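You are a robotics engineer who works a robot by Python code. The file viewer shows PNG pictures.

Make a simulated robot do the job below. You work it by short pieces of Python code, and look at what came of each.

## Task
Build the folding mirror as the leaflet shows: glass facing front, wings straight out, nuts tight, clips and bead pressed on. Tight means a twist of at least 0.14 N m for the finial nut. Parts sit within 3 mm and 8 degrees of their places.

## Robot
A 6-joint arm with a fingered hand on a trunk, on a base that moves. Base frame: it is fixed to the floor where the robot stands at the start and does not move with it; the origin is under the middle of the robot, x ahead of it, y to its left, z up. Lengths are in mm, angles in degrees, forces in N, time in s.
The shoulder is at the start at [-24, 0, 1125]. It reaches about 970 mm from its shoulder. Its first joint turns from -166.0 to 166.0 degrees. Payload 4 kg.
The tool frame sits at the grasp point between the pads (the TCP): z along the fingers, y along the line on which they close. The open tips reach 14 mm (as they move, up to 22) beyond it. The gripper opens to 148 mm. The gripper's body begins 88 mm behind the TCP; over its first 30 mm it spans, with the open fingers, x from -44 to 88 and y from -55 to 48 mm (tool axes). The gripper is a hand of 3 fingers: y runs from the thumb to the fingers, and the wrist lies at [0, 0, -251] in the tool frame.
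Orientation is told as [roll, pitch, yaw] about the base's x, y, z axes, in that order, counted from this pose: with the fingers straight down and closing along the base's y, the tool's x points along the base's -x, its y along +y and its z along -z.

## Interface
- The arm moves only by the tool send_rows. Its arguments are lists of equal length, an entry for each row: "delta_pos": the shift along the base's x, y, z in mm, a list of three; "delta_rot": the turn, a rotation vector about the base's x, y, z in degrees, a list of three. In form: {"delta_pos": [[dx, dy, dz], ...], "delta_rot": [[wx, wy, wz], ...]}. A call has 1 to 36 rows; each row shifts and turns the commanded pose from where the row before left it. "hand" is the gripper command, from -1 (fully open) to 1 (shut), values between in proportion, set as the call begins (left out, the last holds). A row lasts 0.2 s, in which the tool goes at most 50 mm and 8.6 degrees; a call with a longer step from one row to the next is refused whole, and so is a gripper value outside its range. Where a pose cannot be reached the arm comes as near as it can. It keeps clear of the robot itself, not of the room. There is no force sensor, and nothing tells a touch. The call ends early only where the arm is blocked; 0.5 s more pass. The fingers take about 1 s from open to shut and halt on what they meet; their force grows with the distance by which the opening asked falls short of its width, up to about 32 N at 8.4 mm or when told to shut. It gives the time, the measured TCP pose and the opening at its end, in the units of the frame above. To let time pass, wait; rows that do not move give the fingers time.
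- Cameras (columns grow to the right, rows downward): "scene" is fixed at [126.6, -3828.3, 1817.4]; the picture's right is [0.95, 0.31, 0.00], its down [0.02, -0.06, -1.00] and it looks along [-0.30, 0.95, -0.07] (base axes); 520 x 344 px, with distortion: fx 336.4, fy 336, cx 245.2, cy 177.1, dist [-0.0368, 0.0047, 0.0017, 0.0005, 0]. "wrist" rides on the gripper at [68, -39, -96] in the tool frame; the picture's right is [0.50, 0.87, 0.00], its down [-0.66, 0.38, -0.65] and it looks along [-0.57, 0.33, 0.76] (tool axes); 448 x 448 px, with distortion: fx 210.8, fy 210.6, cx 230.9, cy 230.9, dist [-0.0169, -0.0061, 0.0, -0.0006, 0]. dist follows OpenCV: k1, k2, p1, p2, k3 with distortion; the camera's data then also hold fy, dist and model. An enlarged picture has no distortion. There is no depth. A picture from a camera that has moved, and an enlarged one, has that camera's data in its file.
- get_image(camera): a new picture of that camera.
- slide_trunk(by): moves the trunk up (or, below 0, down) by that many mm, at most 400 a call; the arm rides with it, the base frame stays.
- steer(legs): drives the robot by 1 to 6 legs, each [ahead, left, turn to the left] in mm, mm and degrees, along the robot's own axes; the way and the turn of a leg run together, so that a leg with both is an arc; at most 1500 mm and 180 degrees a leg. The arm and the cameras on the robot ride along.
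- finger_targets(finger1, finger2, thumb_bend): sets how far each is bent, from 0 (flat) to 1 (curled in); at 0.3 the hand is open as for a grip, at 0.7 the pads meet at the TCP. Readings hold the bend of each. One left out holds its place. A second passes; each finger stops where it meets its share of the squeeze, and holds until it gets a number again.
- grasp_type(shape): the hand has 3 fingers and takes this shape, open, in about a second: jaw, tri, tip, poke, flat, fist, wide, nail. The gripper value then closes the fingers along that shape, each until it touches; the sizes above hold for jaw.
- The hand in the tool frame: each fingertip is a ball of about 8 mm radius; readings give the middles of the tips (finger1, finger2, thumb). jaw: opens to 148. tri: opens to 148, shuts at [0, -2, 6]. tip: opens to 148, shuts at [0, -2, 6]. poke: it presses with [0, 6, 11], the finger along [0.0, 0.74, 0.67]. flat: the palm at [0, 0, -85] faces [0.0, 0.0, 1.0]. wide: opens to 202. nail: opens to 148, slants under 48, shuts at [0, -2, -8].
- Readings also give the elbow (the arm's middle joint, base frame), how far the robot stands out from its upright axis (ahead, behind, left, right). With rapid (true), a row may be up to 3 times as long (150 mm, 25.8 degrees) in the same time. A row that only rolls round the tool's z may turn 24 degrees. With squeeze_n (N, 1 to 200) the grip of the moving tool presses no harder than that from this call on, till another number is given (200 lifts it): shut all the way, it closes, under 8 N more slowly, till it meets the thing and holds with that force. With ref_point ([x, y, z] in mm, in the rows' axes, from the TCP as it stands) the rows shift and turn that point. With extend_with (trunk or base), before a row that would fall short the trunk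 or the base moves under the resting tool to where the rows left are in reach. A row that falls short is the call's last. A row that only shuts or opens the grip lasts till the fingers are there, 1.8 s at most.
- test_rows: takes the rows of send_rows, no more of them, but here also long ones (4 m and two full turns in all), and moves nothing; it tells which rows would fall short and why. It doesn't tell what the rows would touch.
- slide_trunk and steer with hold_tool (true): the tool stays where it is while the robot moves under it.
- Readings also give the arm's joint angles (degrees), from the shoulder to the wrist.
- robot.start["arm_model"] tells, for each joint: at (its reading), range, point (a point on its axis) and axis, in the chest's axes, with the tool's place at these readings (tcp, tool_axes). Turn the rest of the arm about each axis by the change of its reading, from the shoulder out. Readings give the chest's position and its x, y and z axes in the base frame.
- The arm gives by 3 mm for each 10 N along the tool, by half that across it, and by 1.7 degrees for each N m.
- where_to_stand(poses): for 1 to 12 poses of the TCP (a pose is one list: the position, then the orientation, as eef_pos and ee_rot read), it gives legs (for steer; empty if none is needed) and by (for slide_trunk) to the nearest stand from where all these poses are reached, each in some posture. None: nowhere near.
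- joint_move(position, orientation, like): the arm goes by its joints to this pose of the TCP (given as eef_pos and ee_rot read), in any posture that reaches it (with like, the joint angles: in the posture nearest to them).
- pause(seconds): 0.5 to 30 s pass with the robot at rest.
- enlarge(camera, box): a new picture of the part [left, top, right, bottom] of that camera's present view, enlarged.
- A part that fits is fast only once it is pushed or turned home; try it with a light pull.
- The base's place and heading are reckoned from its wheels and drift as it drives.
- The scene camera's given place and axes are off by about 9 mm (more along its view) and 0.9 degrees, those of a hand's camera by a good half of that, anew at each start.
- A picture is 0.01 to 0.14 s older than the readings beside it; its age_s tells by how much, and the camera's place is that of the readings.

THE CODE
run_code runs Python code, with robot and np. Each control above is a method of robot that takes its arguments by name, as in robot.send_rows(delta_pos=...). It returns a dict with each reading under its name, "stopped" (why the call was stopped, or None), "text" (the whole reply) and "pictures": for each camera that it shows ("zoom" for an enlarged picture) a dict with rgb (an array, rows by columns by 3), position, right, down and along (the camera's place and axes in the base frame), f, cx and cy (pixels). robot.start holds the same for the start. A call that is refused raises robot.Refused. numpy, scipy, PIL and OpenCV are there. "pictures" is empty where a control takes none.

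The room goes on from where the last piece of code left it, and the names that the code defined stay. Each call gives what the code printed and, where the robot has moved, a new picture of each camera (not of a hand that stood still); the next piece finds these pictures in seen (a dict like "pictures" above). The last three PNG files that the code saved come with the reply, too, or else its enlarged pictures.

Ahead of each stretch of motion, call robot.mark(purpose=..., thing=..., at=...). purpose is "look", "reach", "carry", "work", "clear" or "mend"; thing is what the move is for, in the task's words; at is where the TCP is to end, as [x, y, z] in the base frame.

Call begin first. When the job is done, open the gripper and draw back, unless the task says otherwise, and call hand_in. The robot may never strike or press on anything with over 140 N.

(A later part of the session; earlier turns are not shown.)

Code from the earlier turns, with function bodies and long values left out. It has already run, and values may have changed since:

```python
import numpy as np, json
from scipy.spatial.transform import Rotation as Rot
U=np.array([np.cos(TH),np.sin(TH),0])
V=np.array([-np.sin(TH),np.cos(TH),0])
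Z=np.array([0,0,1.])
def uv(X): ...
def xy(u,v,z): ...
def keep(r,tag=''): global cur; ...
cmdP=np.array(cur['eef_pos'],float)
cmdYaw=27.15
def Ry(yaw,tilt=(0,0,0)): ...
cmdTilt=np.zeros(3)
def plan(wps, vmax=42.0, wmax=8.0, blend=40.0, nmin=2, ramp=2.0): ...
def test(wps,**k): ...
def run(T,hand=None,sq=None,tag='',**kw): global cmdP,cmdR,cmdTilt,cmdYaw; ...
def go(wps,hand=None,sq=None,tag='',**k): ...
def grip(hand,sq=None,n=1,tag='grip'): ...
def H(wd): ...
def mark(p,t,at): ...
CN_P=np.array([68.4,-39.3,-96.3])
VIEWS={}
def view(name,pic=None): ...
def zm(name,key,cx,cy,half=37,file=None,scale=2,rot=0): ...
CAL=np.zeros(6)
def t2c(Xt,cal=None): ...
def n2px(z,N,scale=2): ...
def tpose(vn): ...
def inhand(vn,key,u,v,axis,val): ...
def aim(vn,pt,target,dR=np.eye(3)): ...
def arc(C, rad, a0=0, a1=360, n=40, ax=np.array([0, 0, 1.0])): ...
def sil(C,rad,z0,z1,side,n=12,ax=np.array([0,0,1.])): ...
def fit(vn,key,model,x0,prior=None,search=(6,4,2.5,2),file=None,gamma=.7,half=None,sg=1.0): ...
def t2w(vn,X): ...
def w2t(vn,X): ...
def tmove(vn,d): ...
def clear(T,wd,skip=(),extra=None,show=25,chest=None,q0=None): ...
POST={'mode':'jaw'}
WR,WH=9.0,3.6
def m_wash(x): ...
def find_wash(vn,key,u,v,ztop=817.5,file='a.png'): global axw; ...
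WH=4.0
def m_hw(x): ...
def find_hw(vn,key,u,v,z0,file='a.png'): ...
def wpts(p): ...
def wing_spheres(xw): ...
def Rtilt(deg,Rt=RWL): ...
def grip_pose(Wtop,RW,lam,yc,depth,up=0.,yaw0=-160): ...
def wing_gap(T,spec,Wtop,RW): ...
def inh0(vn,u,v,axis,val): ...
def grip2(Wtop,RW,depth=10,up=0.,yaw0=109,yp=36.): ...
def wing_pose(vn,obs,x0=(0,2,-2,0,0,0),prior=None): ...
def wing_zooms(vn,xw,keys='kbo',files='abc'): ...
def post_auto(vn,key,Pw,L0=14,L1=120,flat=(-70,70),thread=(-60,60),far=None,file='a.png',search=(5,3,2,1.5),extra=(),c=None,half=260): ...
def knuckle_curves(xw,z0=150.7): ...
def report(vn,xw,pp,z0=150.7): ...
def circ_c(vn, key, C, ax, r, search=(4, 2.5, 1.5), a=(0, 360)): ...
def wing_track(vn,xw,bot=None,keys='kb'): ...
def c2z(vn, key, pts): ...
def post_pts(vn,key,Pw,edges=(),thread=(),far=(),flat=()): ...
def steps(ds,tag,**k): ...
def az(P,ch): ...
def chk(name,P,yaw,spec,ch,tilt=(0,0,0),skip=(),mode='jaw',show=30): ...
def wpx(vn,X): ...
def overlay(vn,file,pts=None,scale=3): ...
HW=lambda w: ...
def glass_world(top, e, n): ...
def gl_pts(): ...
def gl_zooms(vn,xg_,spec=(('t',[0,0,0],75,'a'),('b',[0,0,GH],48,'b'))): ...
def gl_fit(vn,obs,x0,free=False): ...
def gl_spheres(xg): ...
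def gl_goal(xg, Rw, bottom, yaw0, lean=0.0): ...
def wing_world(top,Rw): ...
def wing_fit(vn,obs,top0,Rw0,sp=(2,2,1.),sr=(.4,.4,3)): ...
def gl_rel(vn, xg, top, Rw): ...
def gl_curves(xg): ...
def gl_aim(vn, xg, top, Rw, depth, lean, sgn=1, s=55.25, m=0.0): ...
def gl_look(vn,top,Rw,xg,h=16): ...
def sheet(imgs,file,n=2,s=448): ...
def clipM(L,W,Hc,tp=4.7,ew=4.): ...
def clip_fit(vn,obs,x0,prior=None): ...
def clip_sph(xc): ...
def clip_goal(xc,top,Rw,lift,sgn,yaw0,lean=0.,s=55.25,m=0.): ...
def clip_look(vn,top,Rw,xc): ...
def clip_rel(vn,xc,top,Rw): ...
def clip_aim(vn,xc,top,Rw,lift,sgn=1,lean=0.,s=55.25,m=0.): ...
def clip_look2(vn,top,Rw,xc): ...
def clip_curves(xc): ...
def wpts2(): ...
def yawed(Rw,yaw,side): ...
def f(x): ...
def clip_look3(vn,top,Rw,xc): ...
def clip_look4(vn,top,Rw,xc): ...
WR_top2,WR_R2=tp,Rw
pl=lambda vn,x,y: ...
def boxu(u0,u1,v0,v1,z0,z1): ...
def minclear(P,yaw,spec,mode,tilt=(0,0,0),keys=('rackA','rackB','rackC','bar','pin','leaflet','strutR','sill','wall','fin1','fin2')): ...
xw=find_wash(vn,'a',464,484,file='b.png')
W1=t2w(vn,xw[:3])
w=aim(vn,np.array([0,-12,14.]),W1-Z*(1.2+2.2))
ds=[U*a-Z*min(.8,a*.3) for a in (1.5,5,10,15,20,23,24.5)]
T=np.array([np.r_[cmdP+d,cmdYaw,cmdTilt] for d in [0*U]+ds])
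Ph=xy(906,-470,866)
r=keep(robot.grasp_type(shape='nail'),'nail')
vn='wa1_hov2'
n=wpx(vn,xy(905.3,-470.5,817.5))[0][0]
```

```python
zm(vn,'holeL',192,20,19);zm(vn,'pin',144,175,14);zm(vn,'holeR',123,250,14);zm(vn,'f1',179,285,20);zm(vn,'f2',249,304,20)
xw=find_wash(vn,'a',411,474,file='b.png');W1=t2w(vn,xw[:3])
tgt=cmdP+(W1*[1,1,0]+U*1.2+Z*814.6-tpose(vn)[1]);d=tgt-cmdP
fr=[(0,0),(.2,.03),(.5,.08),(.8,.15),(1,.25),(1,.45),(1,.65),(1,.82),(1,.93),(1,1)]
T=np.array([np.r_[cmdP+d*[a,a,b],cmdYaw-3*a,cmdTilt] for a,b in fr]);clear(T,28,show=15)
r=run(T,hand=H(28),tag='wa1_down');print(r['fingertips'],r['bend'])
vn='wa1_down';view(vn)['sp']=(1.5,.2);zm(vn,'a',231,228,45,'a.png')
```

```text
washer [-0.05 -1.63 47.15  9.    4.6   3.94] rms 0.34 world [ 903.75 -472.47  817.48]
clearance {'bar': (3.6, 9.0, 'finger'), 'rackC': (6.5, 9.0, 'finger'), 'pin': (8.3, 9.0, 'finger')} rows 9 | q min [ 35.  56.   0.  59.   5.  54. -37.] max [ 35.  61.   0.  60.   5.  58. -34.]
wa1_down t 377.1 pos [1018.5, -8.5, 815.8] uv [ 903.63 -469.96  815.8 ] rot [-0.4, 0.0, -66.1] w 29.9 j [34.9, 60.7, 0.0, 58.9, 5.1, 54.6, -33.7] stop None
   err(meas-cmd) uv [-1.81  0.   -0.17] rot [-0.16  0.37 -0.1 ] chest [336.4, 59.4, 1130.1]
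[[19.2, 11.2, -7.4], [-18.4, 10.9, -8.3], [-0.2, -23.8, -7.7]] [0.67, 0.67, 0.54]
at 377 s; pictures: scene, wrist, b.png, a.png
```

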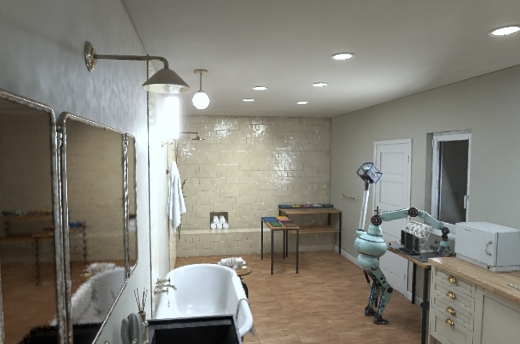

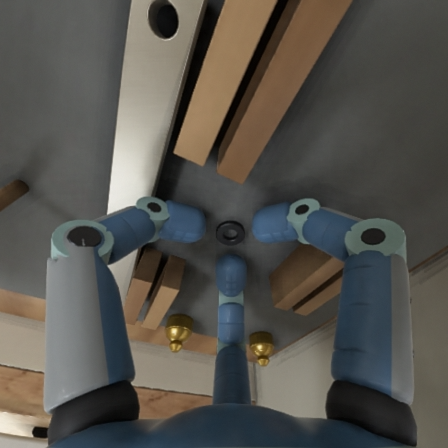

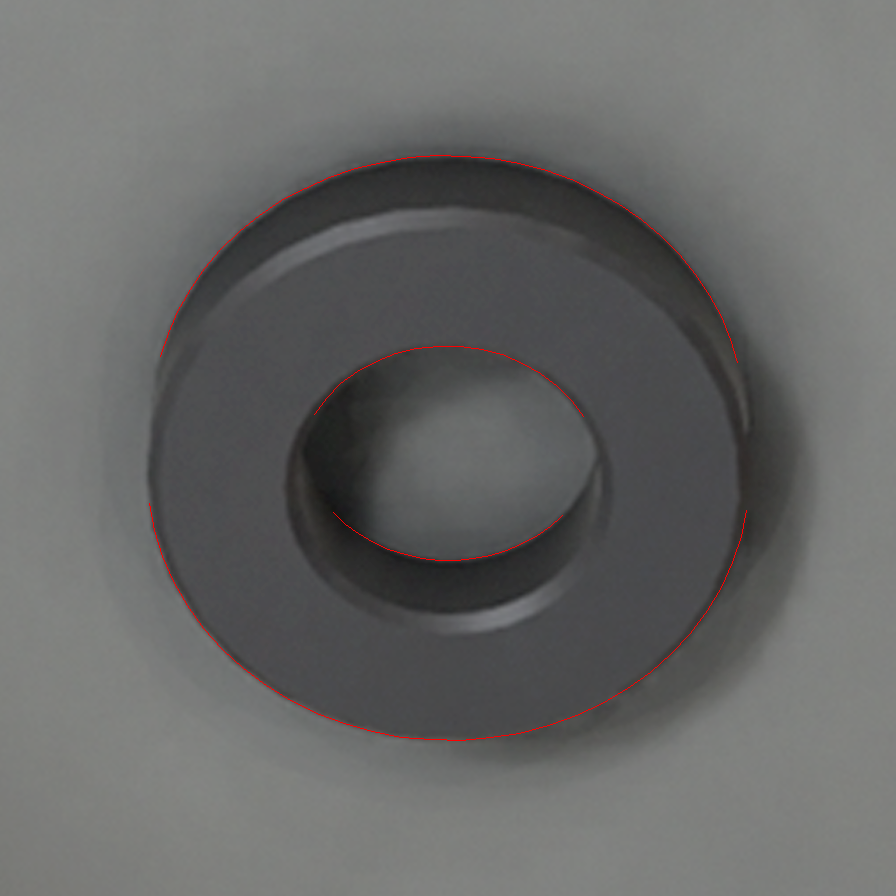

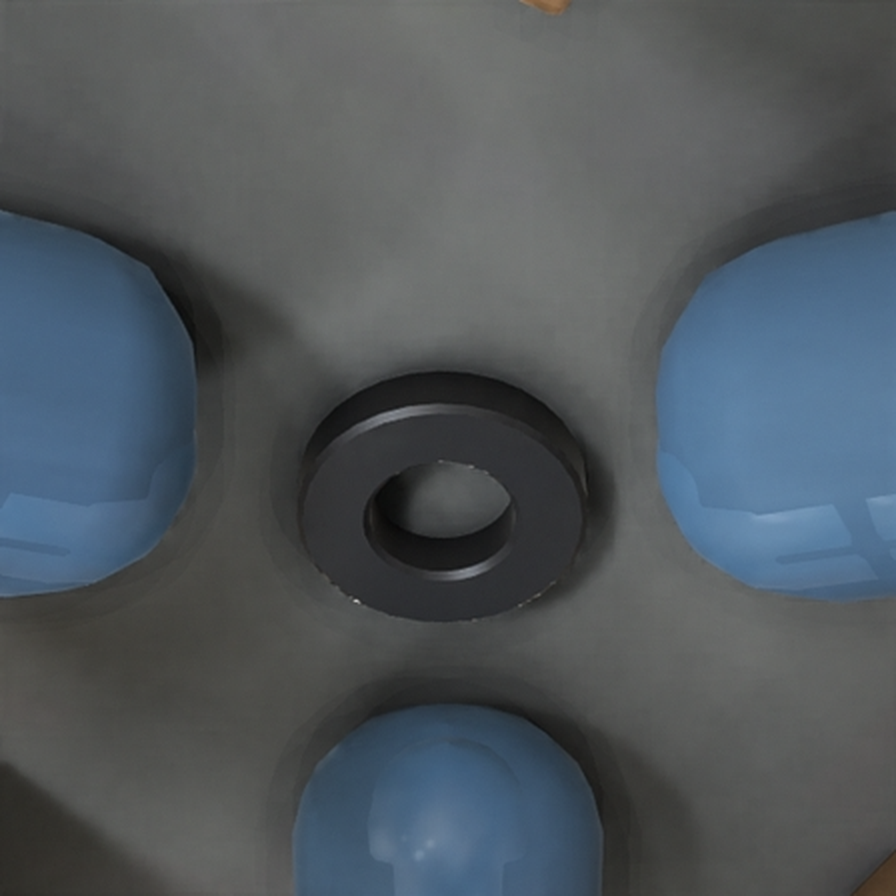

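```python
axw=tpose(vn)[0].T@(-Z);C0=inhand(vn,'a',441,520,2,-2)
x,rms=fit(vn,'a',m_wash,np.r_[C0,WR,4.5,WH],prior=lambda x:[(x[3]-WR)*200,(x[5]-WH)*10],file='b.png',search=(5,3,2,1.5));print(x,rms,WR,WH,tpose(vn)[1][2])
print(w2t(vn,W1))
zm(vn,'th',150,205,50,'a.png')
```

```text
[-0.69  0.2  -2.62  9.    4.49  3.72] 0.2777387778833412 9.0 4.0 815.574905458255
[-2.84 -0.01 -1.91]
at 377 s; pictures: b.png, a.png
```

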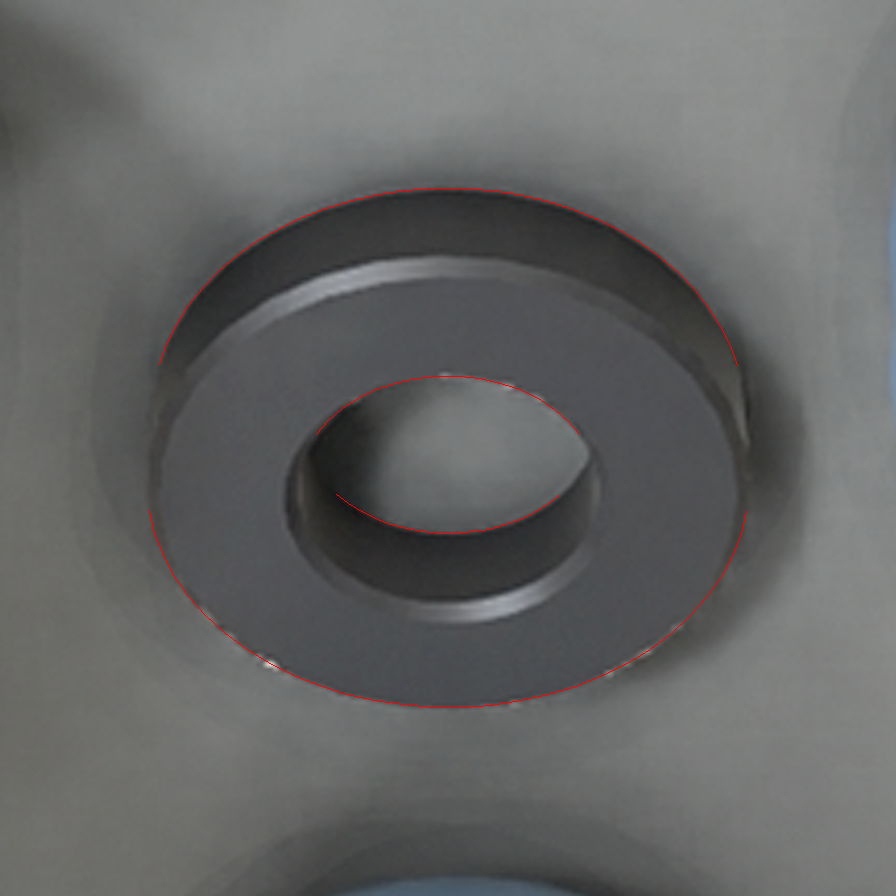

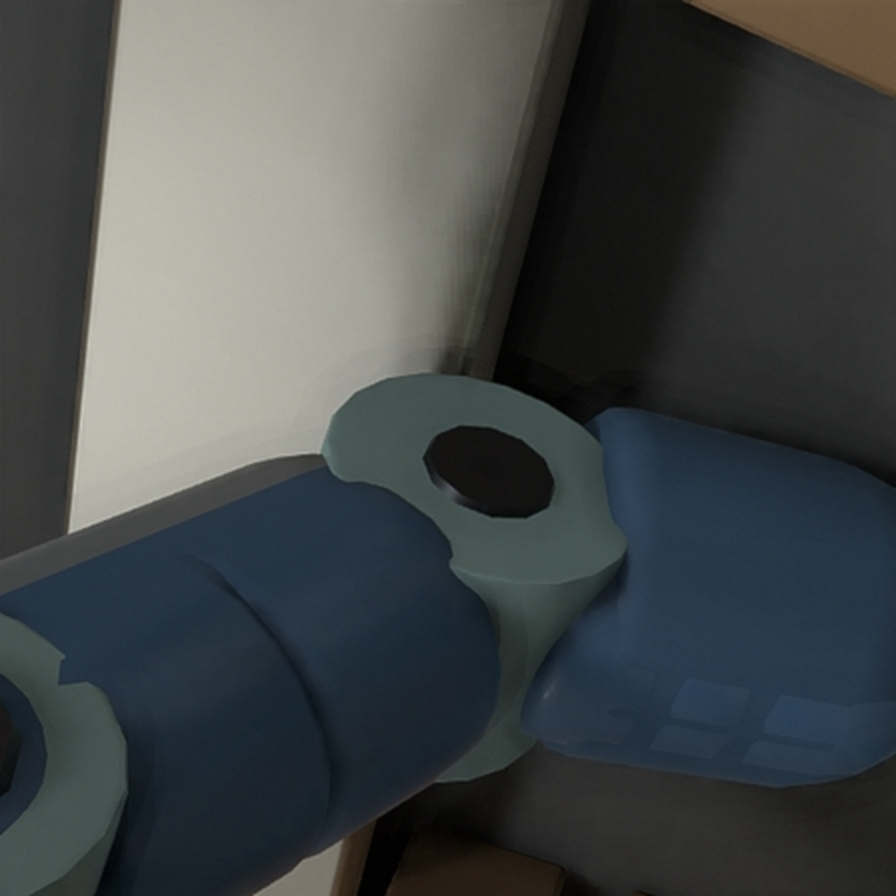

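```python
r=steps([-Z*1.0+U*.3,-Z*1.2+U*.3],'wa1_grip',hand=1,sq=5)
r=grip(1,tag='wa1_grip2') if r['gripper_width']>14 else r
print(r['fingertips'])
mark('carry','washer',WR_top2+Z*35)
r=steps([Z*4,Z*12,Z*20,Z*28],'wa1_lift');print(r['fingertips'])
vn='wa1_lift';view(vn)['sp']=(1.5,.2);zm(vn,'a',231,228,37,'a.png')
```

```text
wa1_grip t 378.0 pos [1019.2, -9.2, 813.3] uv [ 903.94 -470.9   813.3 ] rot [0.1, 0.0, -65.9] w 10.8 j [35.0, 60.8, 0.0, 58.9, 5.4, 54.2, -33.9] stop None
   err(meas-cmd) uv [-1.8  -0.94 -1.47] rot [ 0.04 -0.09  0.1 ] chest [336.7, 59.3, 1130.1]
[[10.8, 6.3, -6.7], [-11.9, 6.7, -6.5], [-0.2, -15.5, -6.5]]
wa1_lift t 379.2 pos [1019.5, -9.5, 842.1] uv [ 904.07 -471.31  842.1 ] rot [0.0, 0.1, -65.9] w 12.8 j [35.2, 58.2, 0.0, 59.5, 5.3, 56.3, -33.9] stop None
   err(meas-cmd) uv [-1.67 -1.34 -0.67] rot [0.09 0.04 0.1 ] chest [336.9, 59.3, 1130.1]
[[11.8, 5.7, -8.8], [-12.1, 7.1, -7.9], [0.5, -16.7, -8.5]]
at 379 s; pictures: scene, wrist, a.png
```

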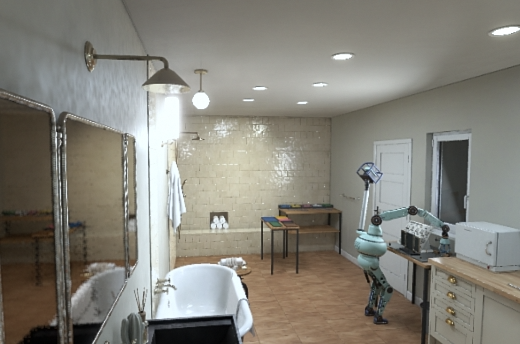

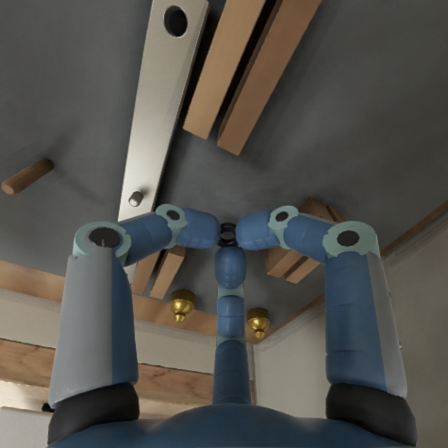

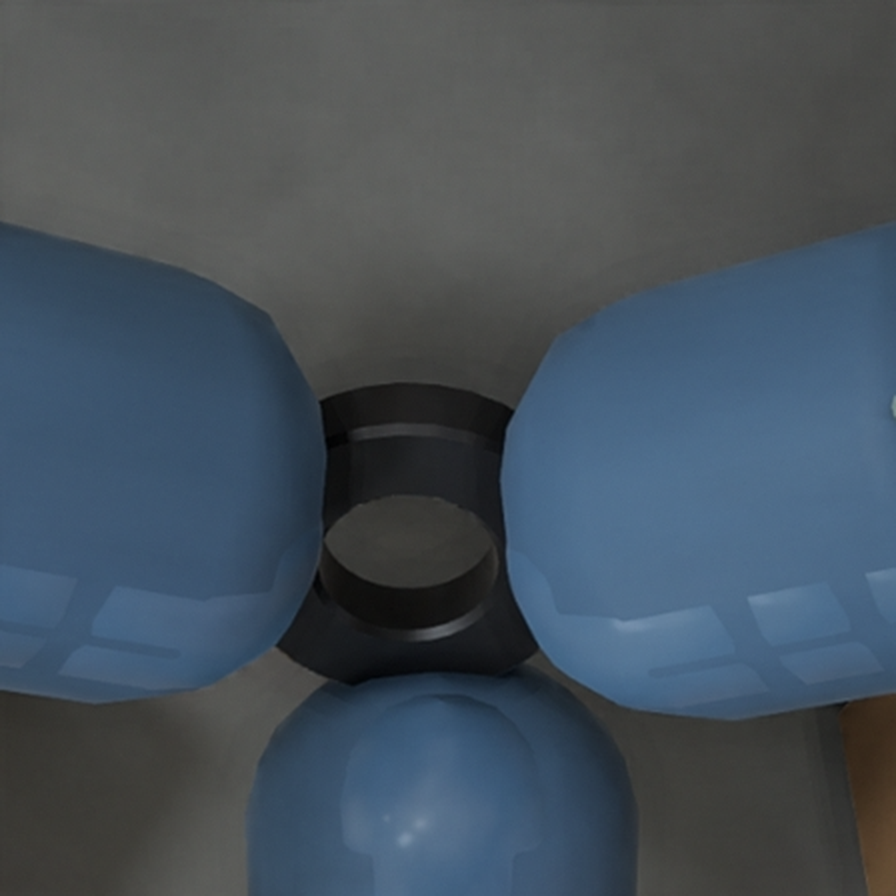

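```python
bw=find_hw(vn,'a',408,566,-4.5,file='b.png')
PRt=WR_top2*[1,1,0]+Z*1042.4;print(uv(PRt))
Pp=PRt+Z*19-Ry(-66)@[bw[0],bw[1],0]
wps=[(cmdP+Z*50,None),(xy(760,-450,1050),-66,np.zeros(3)),(Pp+Z*30+U*20,-66,np.zeros(3)),(Pp,-66,np.zeros(3))]
T=plan(wps,vmax=40,blend=50,ramp=2.5);clear(T,13,show=30)
r=run(T,tag='wa1_post');print(r['fingertips'])
vn='wa1_post';view(vn)['sp']=(1.5,.2);zm(vn,'a',231,218,37,'a.png')
```

```text
held [-1.97 -1.02 -4.5  -0.73 -1.19] rms 0.45 bottom [-2.05 -0.96 -0.5 ]
[ 607.07 -401.49 1042.4 ]
clearance {'postR': (17.5, 14.0, 'finger'), 'leaflet': (20.4, 3.5, 'cam'), 'rackC': (20.7, 0.0, 'finger'), 'rackB': (26.1, 0.0, 'finger'), 'pin': (29.0, 0.0, 'finger')} rows 14 | q min [ 35.   4.   0.  60.   5.  53. -55.] max [ 54.  58.   0. 119.   8.  60. -34.]
wa1_post t 382.5 pos [723.7, -80.8, 1059.3] uv [ 608.14 -400.55 1059.3 ] rot [0.1, 0.1, -65.9] w 12.8 j [54.3, 4.0, 0.0, 118.6, 7.7, 53.2, -54.7] stop None
   err(meas-cmd) uv [ 0.   -1.05 -2.1 ] rot [ 0.13 -0.05  0.1 ] chest [336.9, 59.3, 1130.1]
[[11.8, 5.7, -8.8], [-12.1, 7.1, -7.9], [0.5, -16.7, -8.5]]
at 382 s; pictures: scene, wrist, b.png, a.png
```

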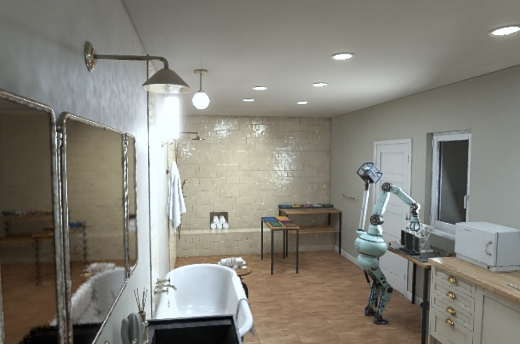

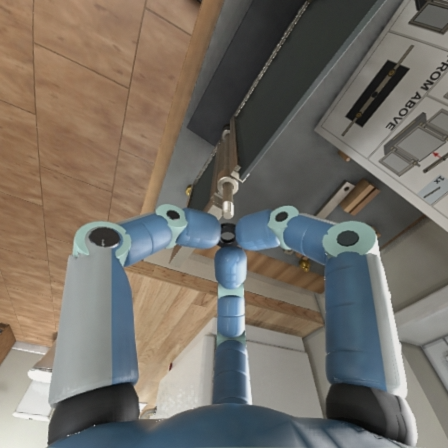

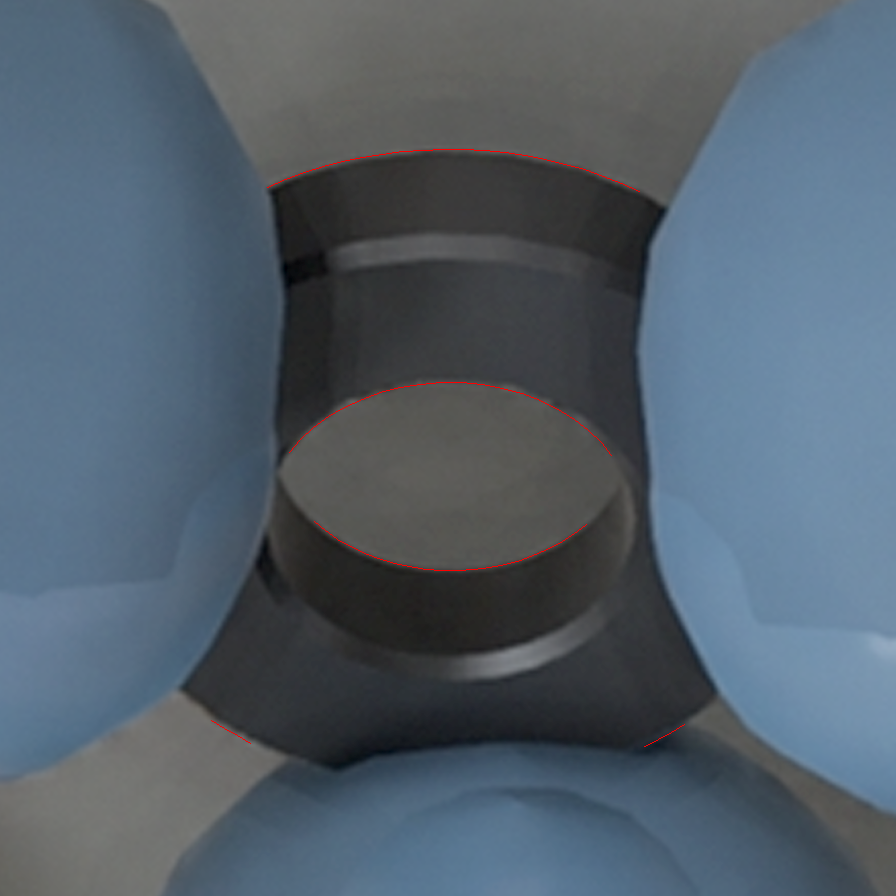

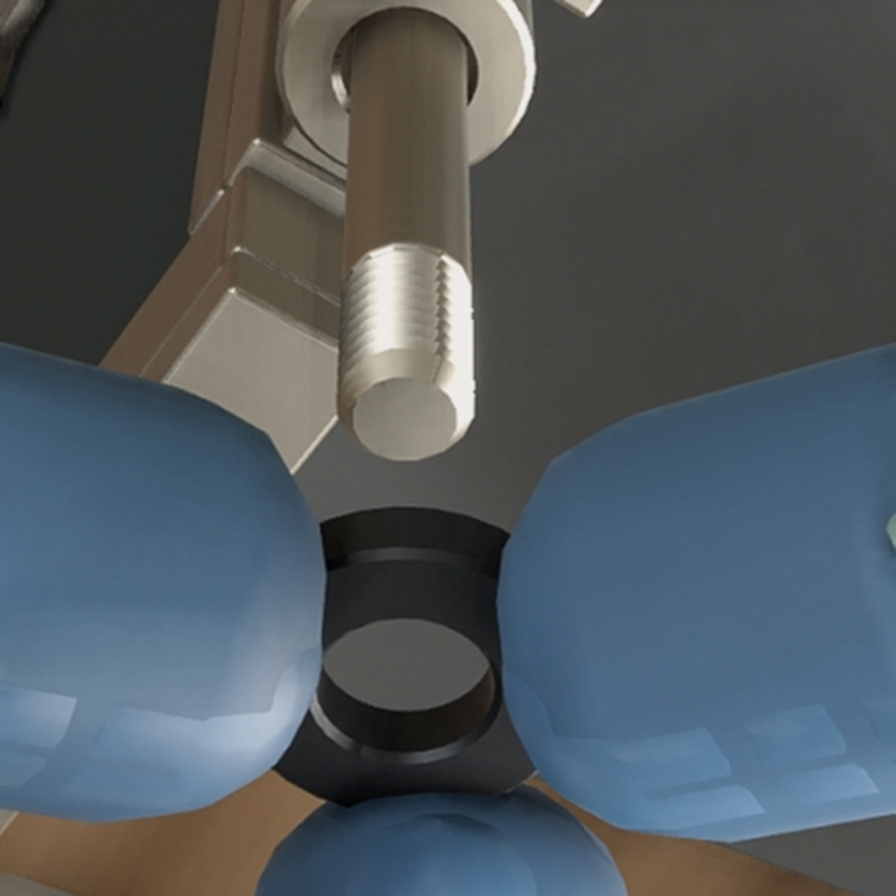

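```python
def hw_free(vn,key,u,v,z0,file='b.png'):
    C0=inhand(vn,key,u,v,2,z0)
    xs,rms=fit(vn,key,m_hw,np.r_[C0,0,0],prior=lambda x:[x[3]/2,x[4]/2,(x[2]-z0)/3],file=file,search=(3,2,1.5))
    b=xs[:3]+4*Rot.from_rotvec(np.radians([xs[3],xs[4],0])).apply([0,0,1.]);print('held',xs,'rms',round(rms,2),'bottom',b);return b
def circum(t):
    t=np.array(t)[:,:2];A=2*(t[1:]-t[0]);c=np.linalg.solve(A,(t[1:]**2).sum(1)-(t[0]**2).sum());return c.round(2),round(np.linalg.norm(t[0]-c),2)
b1=hw_free(vn,'a',406,687,-6);print(circum(cur['fingertips']))
pp=post_auto(vn,'a',PRt,L0=14,L1=36,file='a.png',flat=(-180,180))
axp=tpose(vn)[0].T@(-Z)
def mp(x):
    C=x[:3];return [sil(C,3.95,14,36,1,25,axp),sil(C,3.95,14,36,-1,25,axp),arc(C,2.8,-180,180,30,axp),arc(C+11.8*axp,3.9,-60,60,25,axp),arc(C+40.6*axp+np.r_[x[3:5],0]+.4*axp,9,70,120,12,axp)]
print(fit(vn,'a',mp,np.r_[pp,0,0],prior=lambda x:[x[3]*3,x[4]*3],search=(3,2,1.5)))
```

```text
held [-3.3  -0.45 -3.03 -1.66 -1.67] rms 0.22 bottom [-3.42 -0.33  0.96]
(array([-0.65, -2.07]), np.float64(14.67))
post [-1.6  -1.51 18.23] uv [ 607.02 -402.36 1042.4 ] r 3.97 rms 0.46
(array([ 0.08, -2.45, 15.18, -0.74,  0.01]), np.float64(0.47668750342256627))
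at 382 s; pictures: b.png, a.png
```

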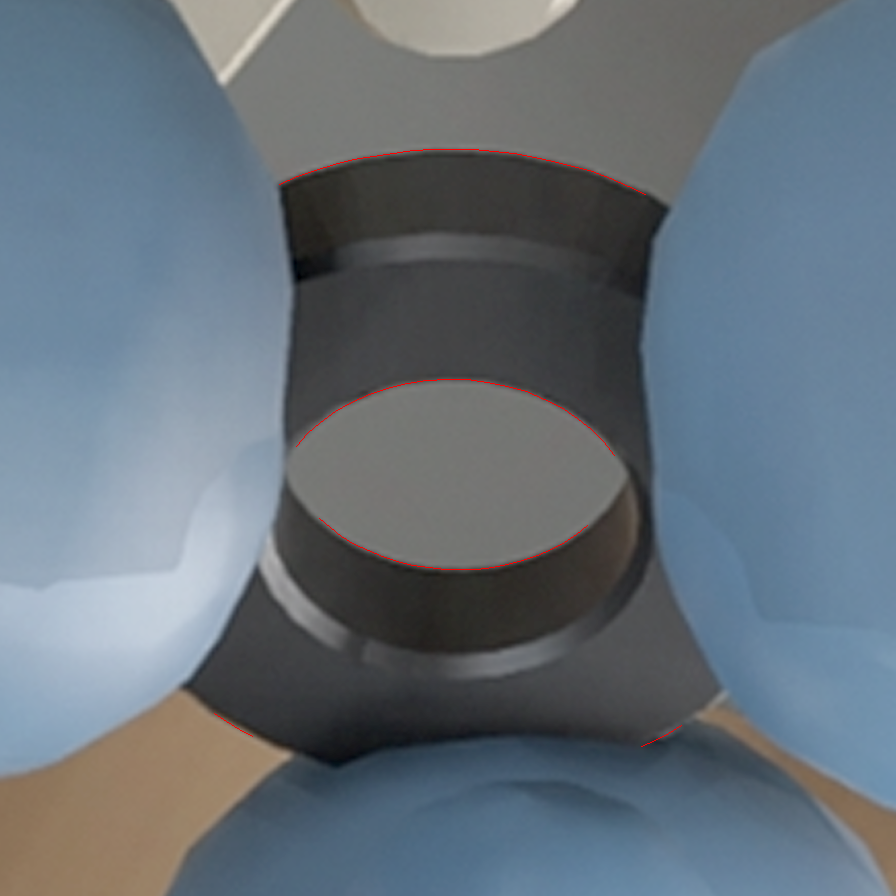

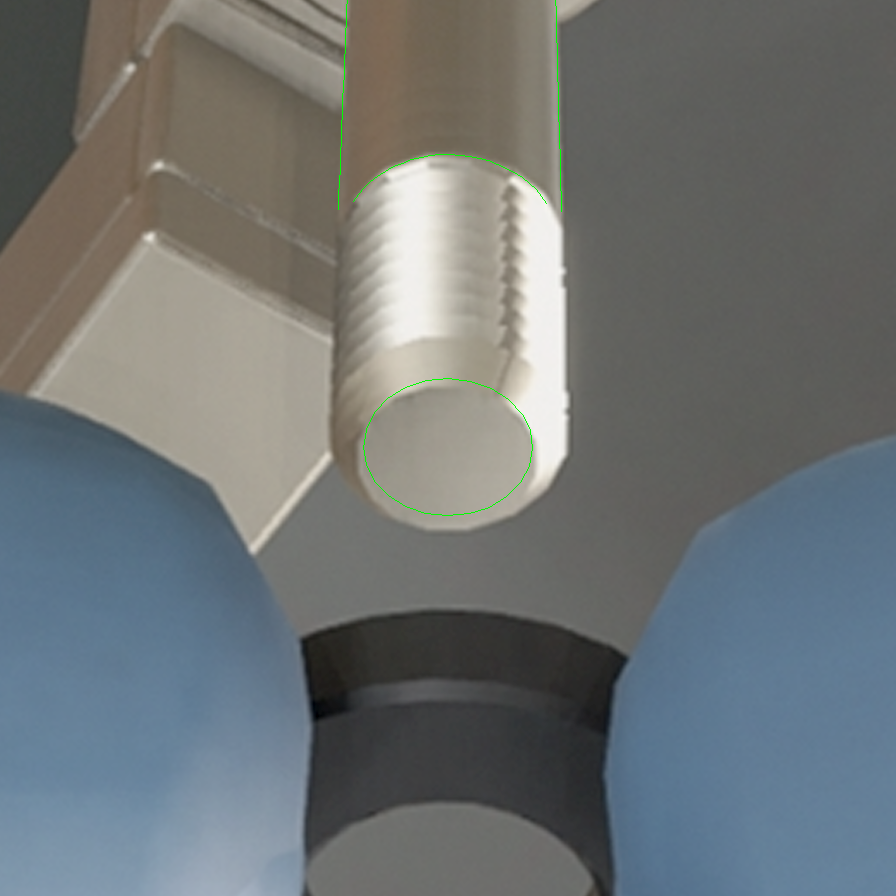

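```python
print(tpose(vn)[1],cur['eef_pos'])
bw=find_hw(vn,'a',406,687,-4.3,file='b.png')
pp=inhand(vn,'a',405.5,419,2,17.5);print(pp,pp-bw)
```

```text
[ 724.26  -80.89 1060.64] [723.7, -80.8, 1059.3]
held [-3.34 -0.43 -2.99 -1.65 -1.68] rms 0.21 bottom [-3.45 -0.31  1.01]
[-1.51 -1.54 17.5 ] [ 1.95 -1.23 16.49]
at 382 s; pictures: b.png
```

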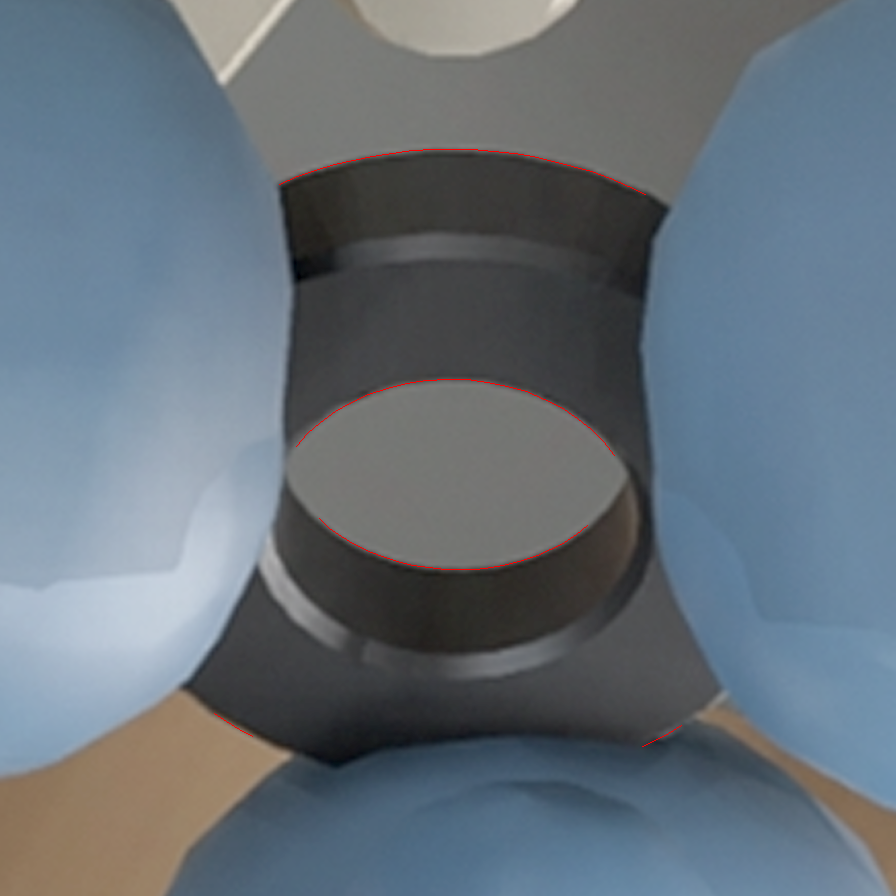

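```python
def raydist(vn,key,px,C):
    o=CN_P+CAL[:3];d=inhand(vn,key,*px,2,0)-o;d/=np.linalg.norm(d);return np.linalg.norm(np.cross(np.array(C)-o,d))
for vn_,pxs in (('wa1_down',((657,410),(445,704),(196,400))),('wa1_post',((498,600),(440,792),(326,600))),('wa1_lift',((501,475),(440,672),(326,470)))):
    print(vn_,[round(raydist(vn_,'a',p,t),2) for p,t in zip(pxs,VIEWS[vn_]['tips'])])
print([ (k,VIEWS[k]['tips'].tolist()) for k in ('wa2_lift','wa2_post','wa3_post')])
sheet([VIEWS[k]['zs']['a']['rgb'] for k in ('wa2_post','wa2_on','wa3_post','wa3_on')],'a.png')
```

```text
wa1_down [np.float64(7.3), np.float64(7.04), np.float64(6.82)]
wa1_post [np.float64(8.34), np.float64(6.36), np.float64(8.72)]
wa1_lift [np.float64(8.25), np.float64(6.34), np.float64(8.69)]
[('wa2_lift', [[11.8, 7.8, -8.4], [-10.5, 5.8, -7.8], [0.4, -15.0, -8.2]]), ('wa2_post', [[11.7, 6.0, -7.6], [-11.8, 6.3, -7.2], [0.4, -15.0, -8.2]]), ('wa3_post', [[12.8, 6.8, -8.5], [-10.8, 6.3, -8.1], [-0.3, -14.5, -7.7]])]
at 382 s; pictures: a.png
```

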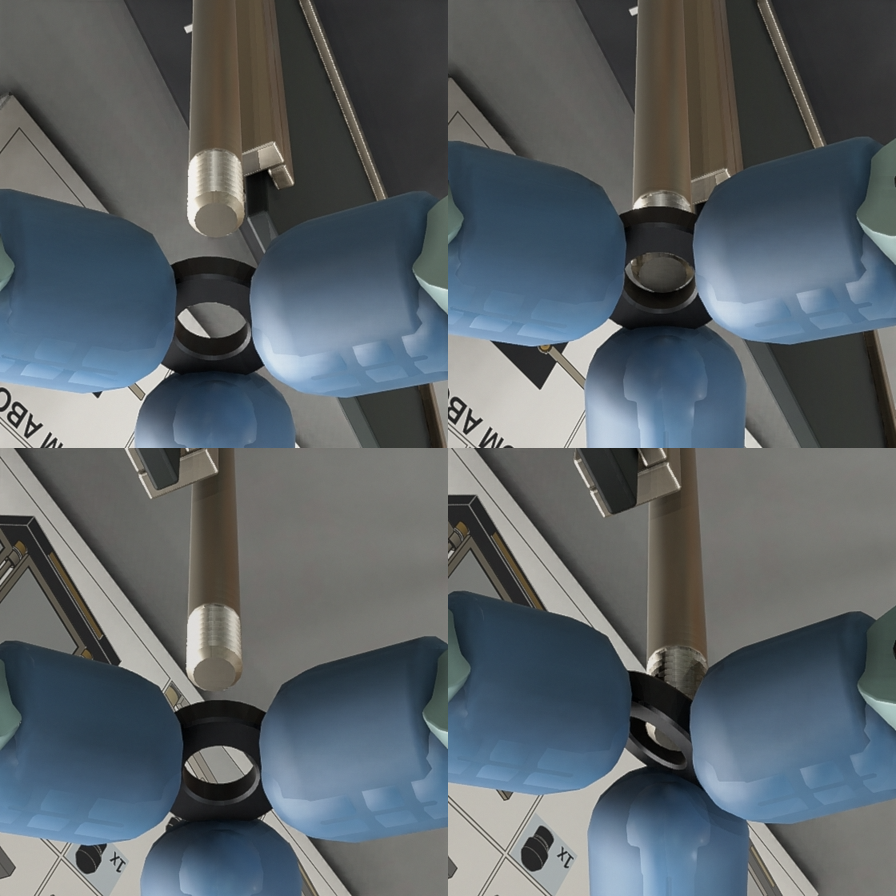

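```python
bw=inhand(vn,'a',*n2px(VIEWS[vn]['zs']['a'],t2c(np.array([-3.34,-0.43,-2.99])),2)[0],2,-4.0)+[-.1,.1,4];print(bw)
pp=inhand(vn,'a',405.5,419,2,17.8);d=pp-bw;print(d)
r=go([(tmove(vn,np.r_[d[:2],d[2]-3]),None)],vmax=6,tag='wa1_near')
vn='wa1_near';view(vn)['sp']=(1.5,.2);zm(vn,'a',229,222,28,'a.png');zm(vn,'k',229,190,28,'b.png')
```

```text
[-2.63 -0.78 -0.  ]
[ 0.93 -0.66 17.8 ]
wa1_near t 383.7 pos [722.2, -78.8, 1045.6] uv [ 607.71 -398.08 1045.6 ] rot [0.0, 0.1, -65.9] w 12.8 j [54.1, 5.1, 0.0, 120.1, 8.0, 50.7, -54.9] stop None
   err(meas-cmd) uv [ 0.18  0.41 -1.  ] rot [0.09 0.04 0.1 ] chest [337.0, 59.2, 1130.1]
at 384 s; pictures: scene, wrist, a.png, b.png
```

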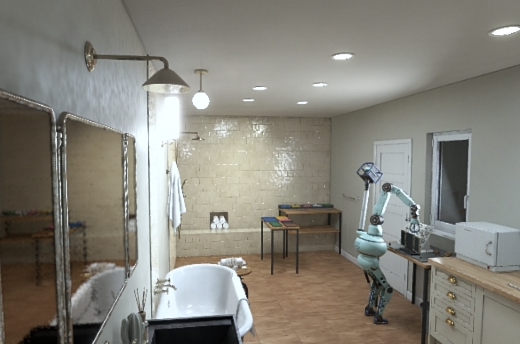

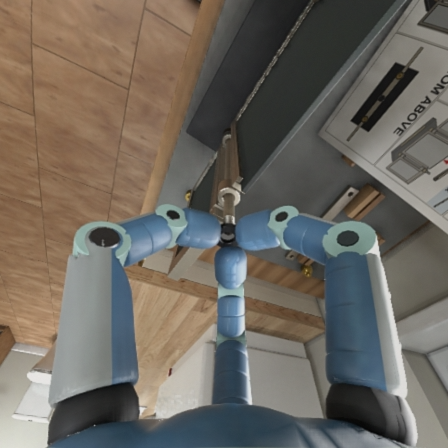

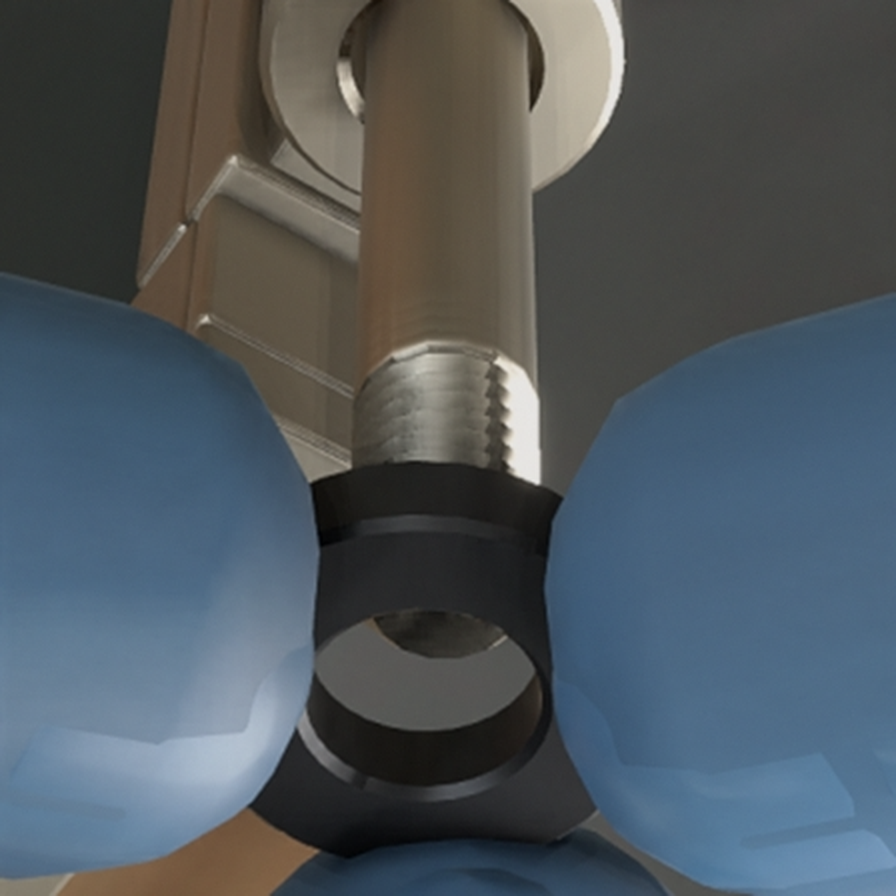

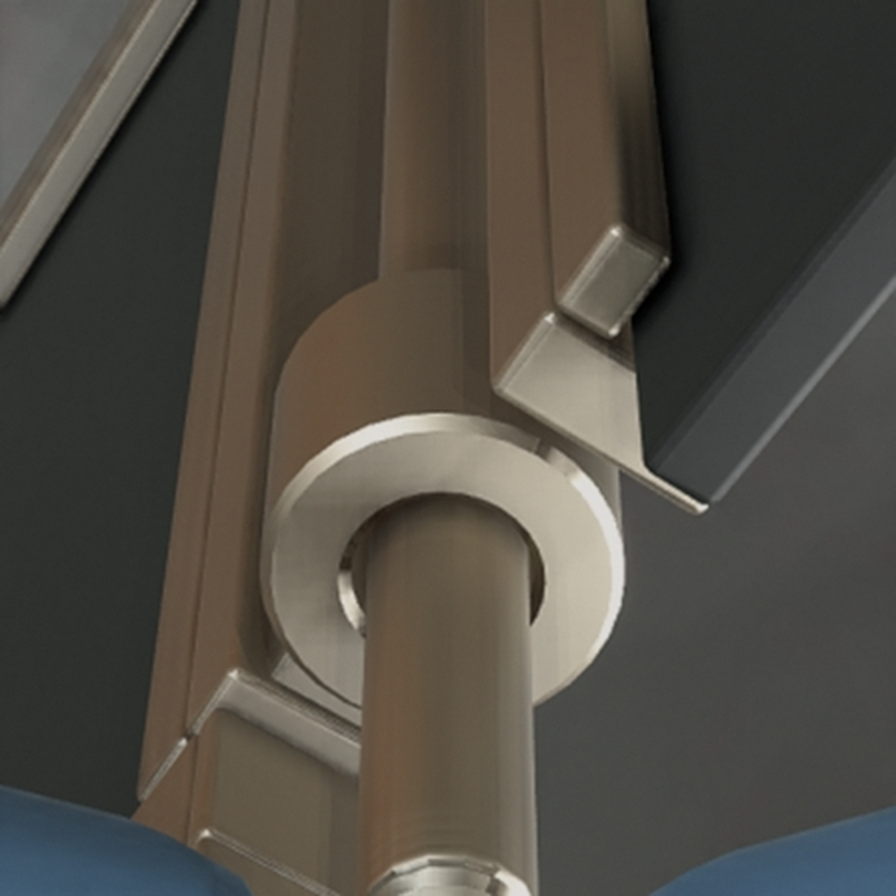

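```python
er=np.array([.865,-.5,0]);et=np.array([.5,.865,0])
print(tpose(vn)[1][2],cur['eef_pos'][2])
for z in (2.5,3.4,4.3):
    a=inhand(vn,'a',444,658,2,z)+er*2.9;b=inhand(vn,'a',447,342,2,z+11.8)-er*3.95;print(z,'far edge',(a@er).round(2),(a@et).round(2),'thread',(b@er).round(2),(b@et).round(2))
h=inhand(vn,'a',428,731,2,-.3)+er*4.53;print('hole',h@er,h@et,bw@er,bw@et)
for z in (16.6,17.5,18.4):
    a=inhand('wa1_post','a',405.5,461,2,z)+er*2.9;b=inhand('wa1_post','a',408,243,2,z+11.8)-er*3.95;print(z,'far edge',(a@er).round(2),(a@et).round(2),'thread',(b@er).round(2),(b@et).round(2))
```

```text
1045.3270560741703 1045.6
2.5 far edge -2.24 -1.27 thread -1.97 -1.09
3.4 far edge -3.04 -1.28 thread -2.63 -1.1
4.3 far edge -3.85 -1.29 thread -3.29 -1.11
hole -2.0272355730982214 -1.917226752428362 -1.886041880045547 -1.9849389820292827
16.6 far edge 0.06 -2.11 thread 0.31 -1.94
17.5 far edge -0.63 -2.13 thread -0.27 -1.95
18.4 far edge -1.31 -2.15 thread -0.84 -1.97
at 384 s; pictures: none, as the robot has not moved
```

```python
d=-.65*er+.7*et;Rm=tpose(vn)[0]
r=steps([Rm@d-Z*1.2,Rm@d-Z*3.2,Rm@d-Z*5.6],'wa1_in');print(r['fingertips'])
vn='wa1_in';view(vn)['sp']=(1.5,.2);zm(vn,'a',229,222,28,'a.png')
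```

```text
wa1_in t 384.8 pos [722.9, -80.0, 1038.8] uv [ 607.79 -399.47 1038.8 ] rot [0.0, 0.1, -65.9] w 12.8 j [53.9, 5.9, 0.0, 120.3, 8.1, 49.7, -55.0] stop None
   err(meas-cmd) uv [-0.66 -0.71 -2.2 ] rot [0.09 0.04 0.1 ] chest [336.9, 59.3, 1130.1]
[[11.8, 5.7, -8.8], [-12.1, 7.1, -7.9], [0.5, -16.7, -8.5]]
at 385 s; pictures: scene, wrist, a.png
```

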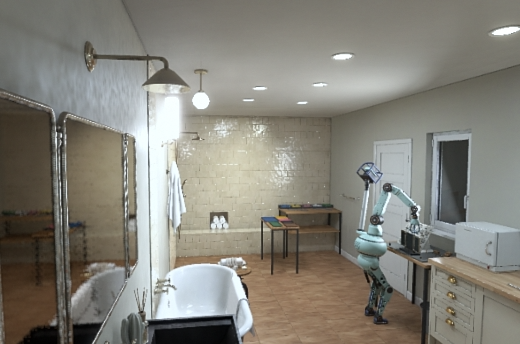

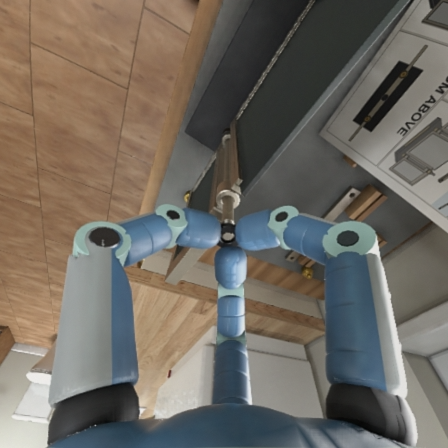

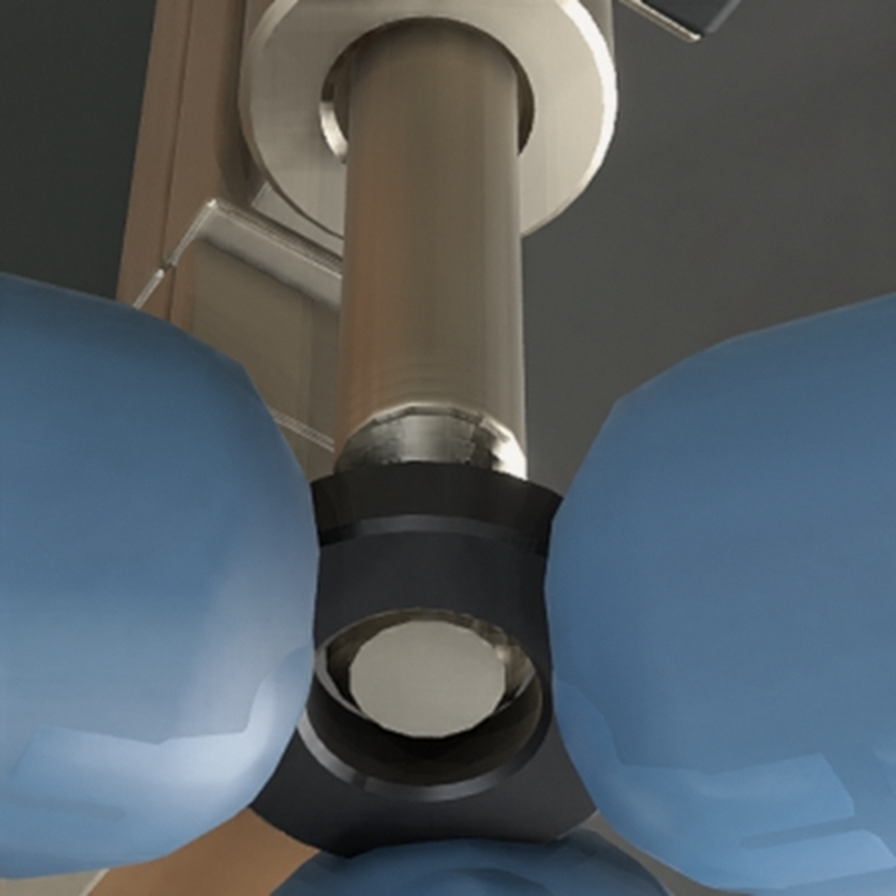

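```python
r=steps([-Z*2.5,-Z*5],'wa1_in2')
mark('clear','washer',cmdP+Z*40)
r=grip(H(28),tag='wa1_rel');print(r['fingertips'])
vn='wa1_rel';view(vn)['sp']=(1.5,.2);zm(vn,'a',229,212,40,'a.png')
```

```text
wa1_in2 t 385.6 pos [723.8, -79.5, 1033.4] uv [ 608.82 -399.43 1033.4 ] rot [0.0, 0.1, -65.9] w 12.8 j [53.8, 6.3, 0.0, 120.7, 8.1, 48.9, -55.0] stop None
   err(meas-cmd) uv [ 0.36 -0.68 -2.6 ] rot [0.09 0.04 0.1 ] chest [336.9, 59.3, 1130.1]
wa1_rel t 386.7 pos [723.8, -79.5, 1033.4] uv [ 608.82 -399.43 1033.4 ] rot [0.0, 0.1, -65.9] w 27.2 j [53.9, 6.3, 0.0, 120.7, 8.1, 48.9, -55.0] stop None
   err(meas-cmd) uv [ 0.36 -0.68 -2.6 ] rot [0.09 0.04 0.1 ] chest [336.9, 59.3, 1130.1]
[[19.4, 11.3, -8.2], [-19.1, 11.6, -8.1], [0.0, -21.3, -8.0]]
at 387 s; pictures: scene, wrist, a.png
```

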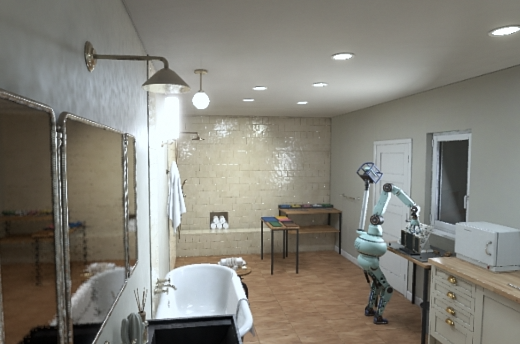

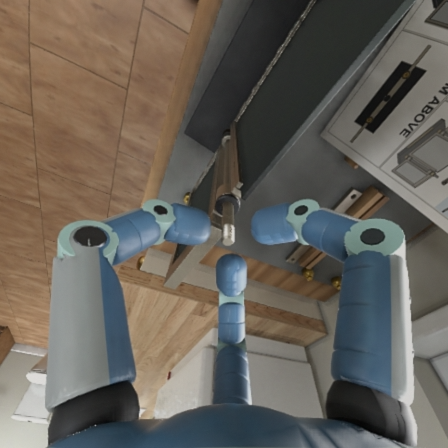

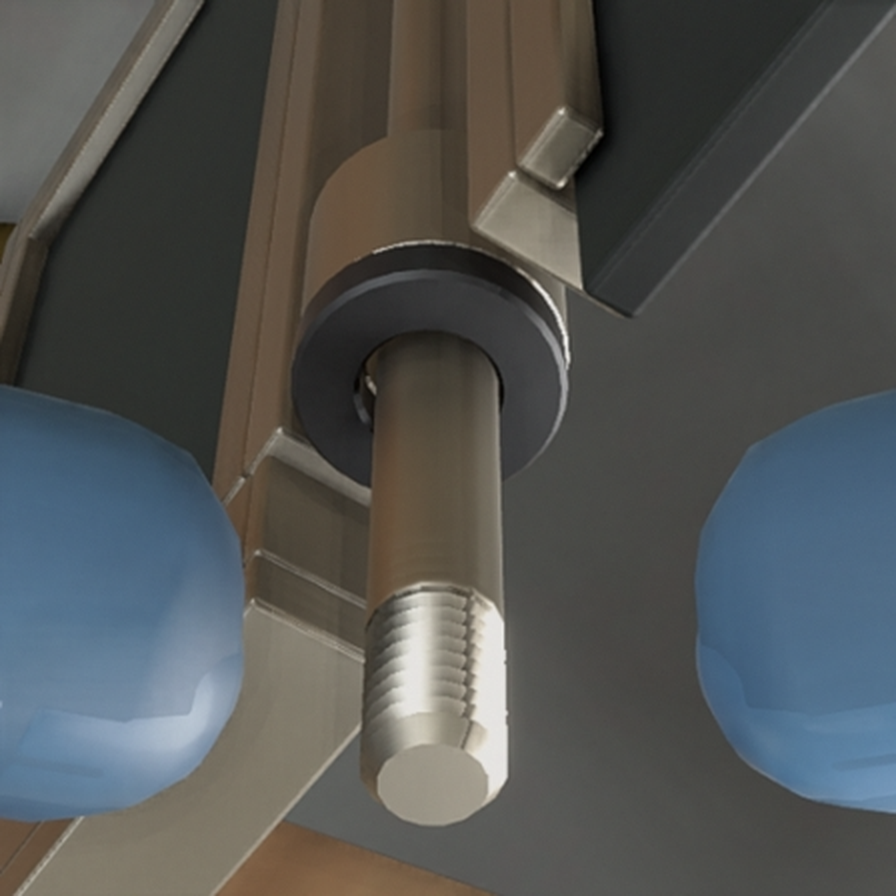

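```python
W4=xy(989,-42.5,817.5);t4=-V*1.8
Ph=xy(984,-42.5,850)
wps=[(cmdP+Z*35,None),(xy(760,-250,1125),-65,np.zeros(3)),(xy(966,-50,1135),-63,np.zeros(3)),(xy(968,-43,930),-63,t4),(Ph,-63,t4)]
T=plan(wps,vmax=44,blend=55);clear(T,28,show=30);test(wps,vmax=44,blend=55)
```

```text
clearance {'sill': (3.8, 21.0, 'body'), 'postR': (6.7, 0.0, 'finger'), 'leaflet': (13.8, 15.5, 'finger'), 'glass': (16.0, 0.0, 'finger'), 'clipR': (18.6, 0.0, 'finger'), 'gR': (24.4, 0.0, 'finger'), 'frame': (26.0, 0.0, 'finger')} rows 21 | q min [ -4.   1.   0.  65.  -1.  47. -55.] max [ 54.  50.   0. 121.   8.  78.   6.]
21 rows: every row is in reach
fingertips at the last pose, as now bent (base frame): [[897.0, 430.0, 856.0], [915.0, 396.0, 856.0], [877.0, 398.0, 855.0]]
at 387 s; pictures: scene, wrist
```

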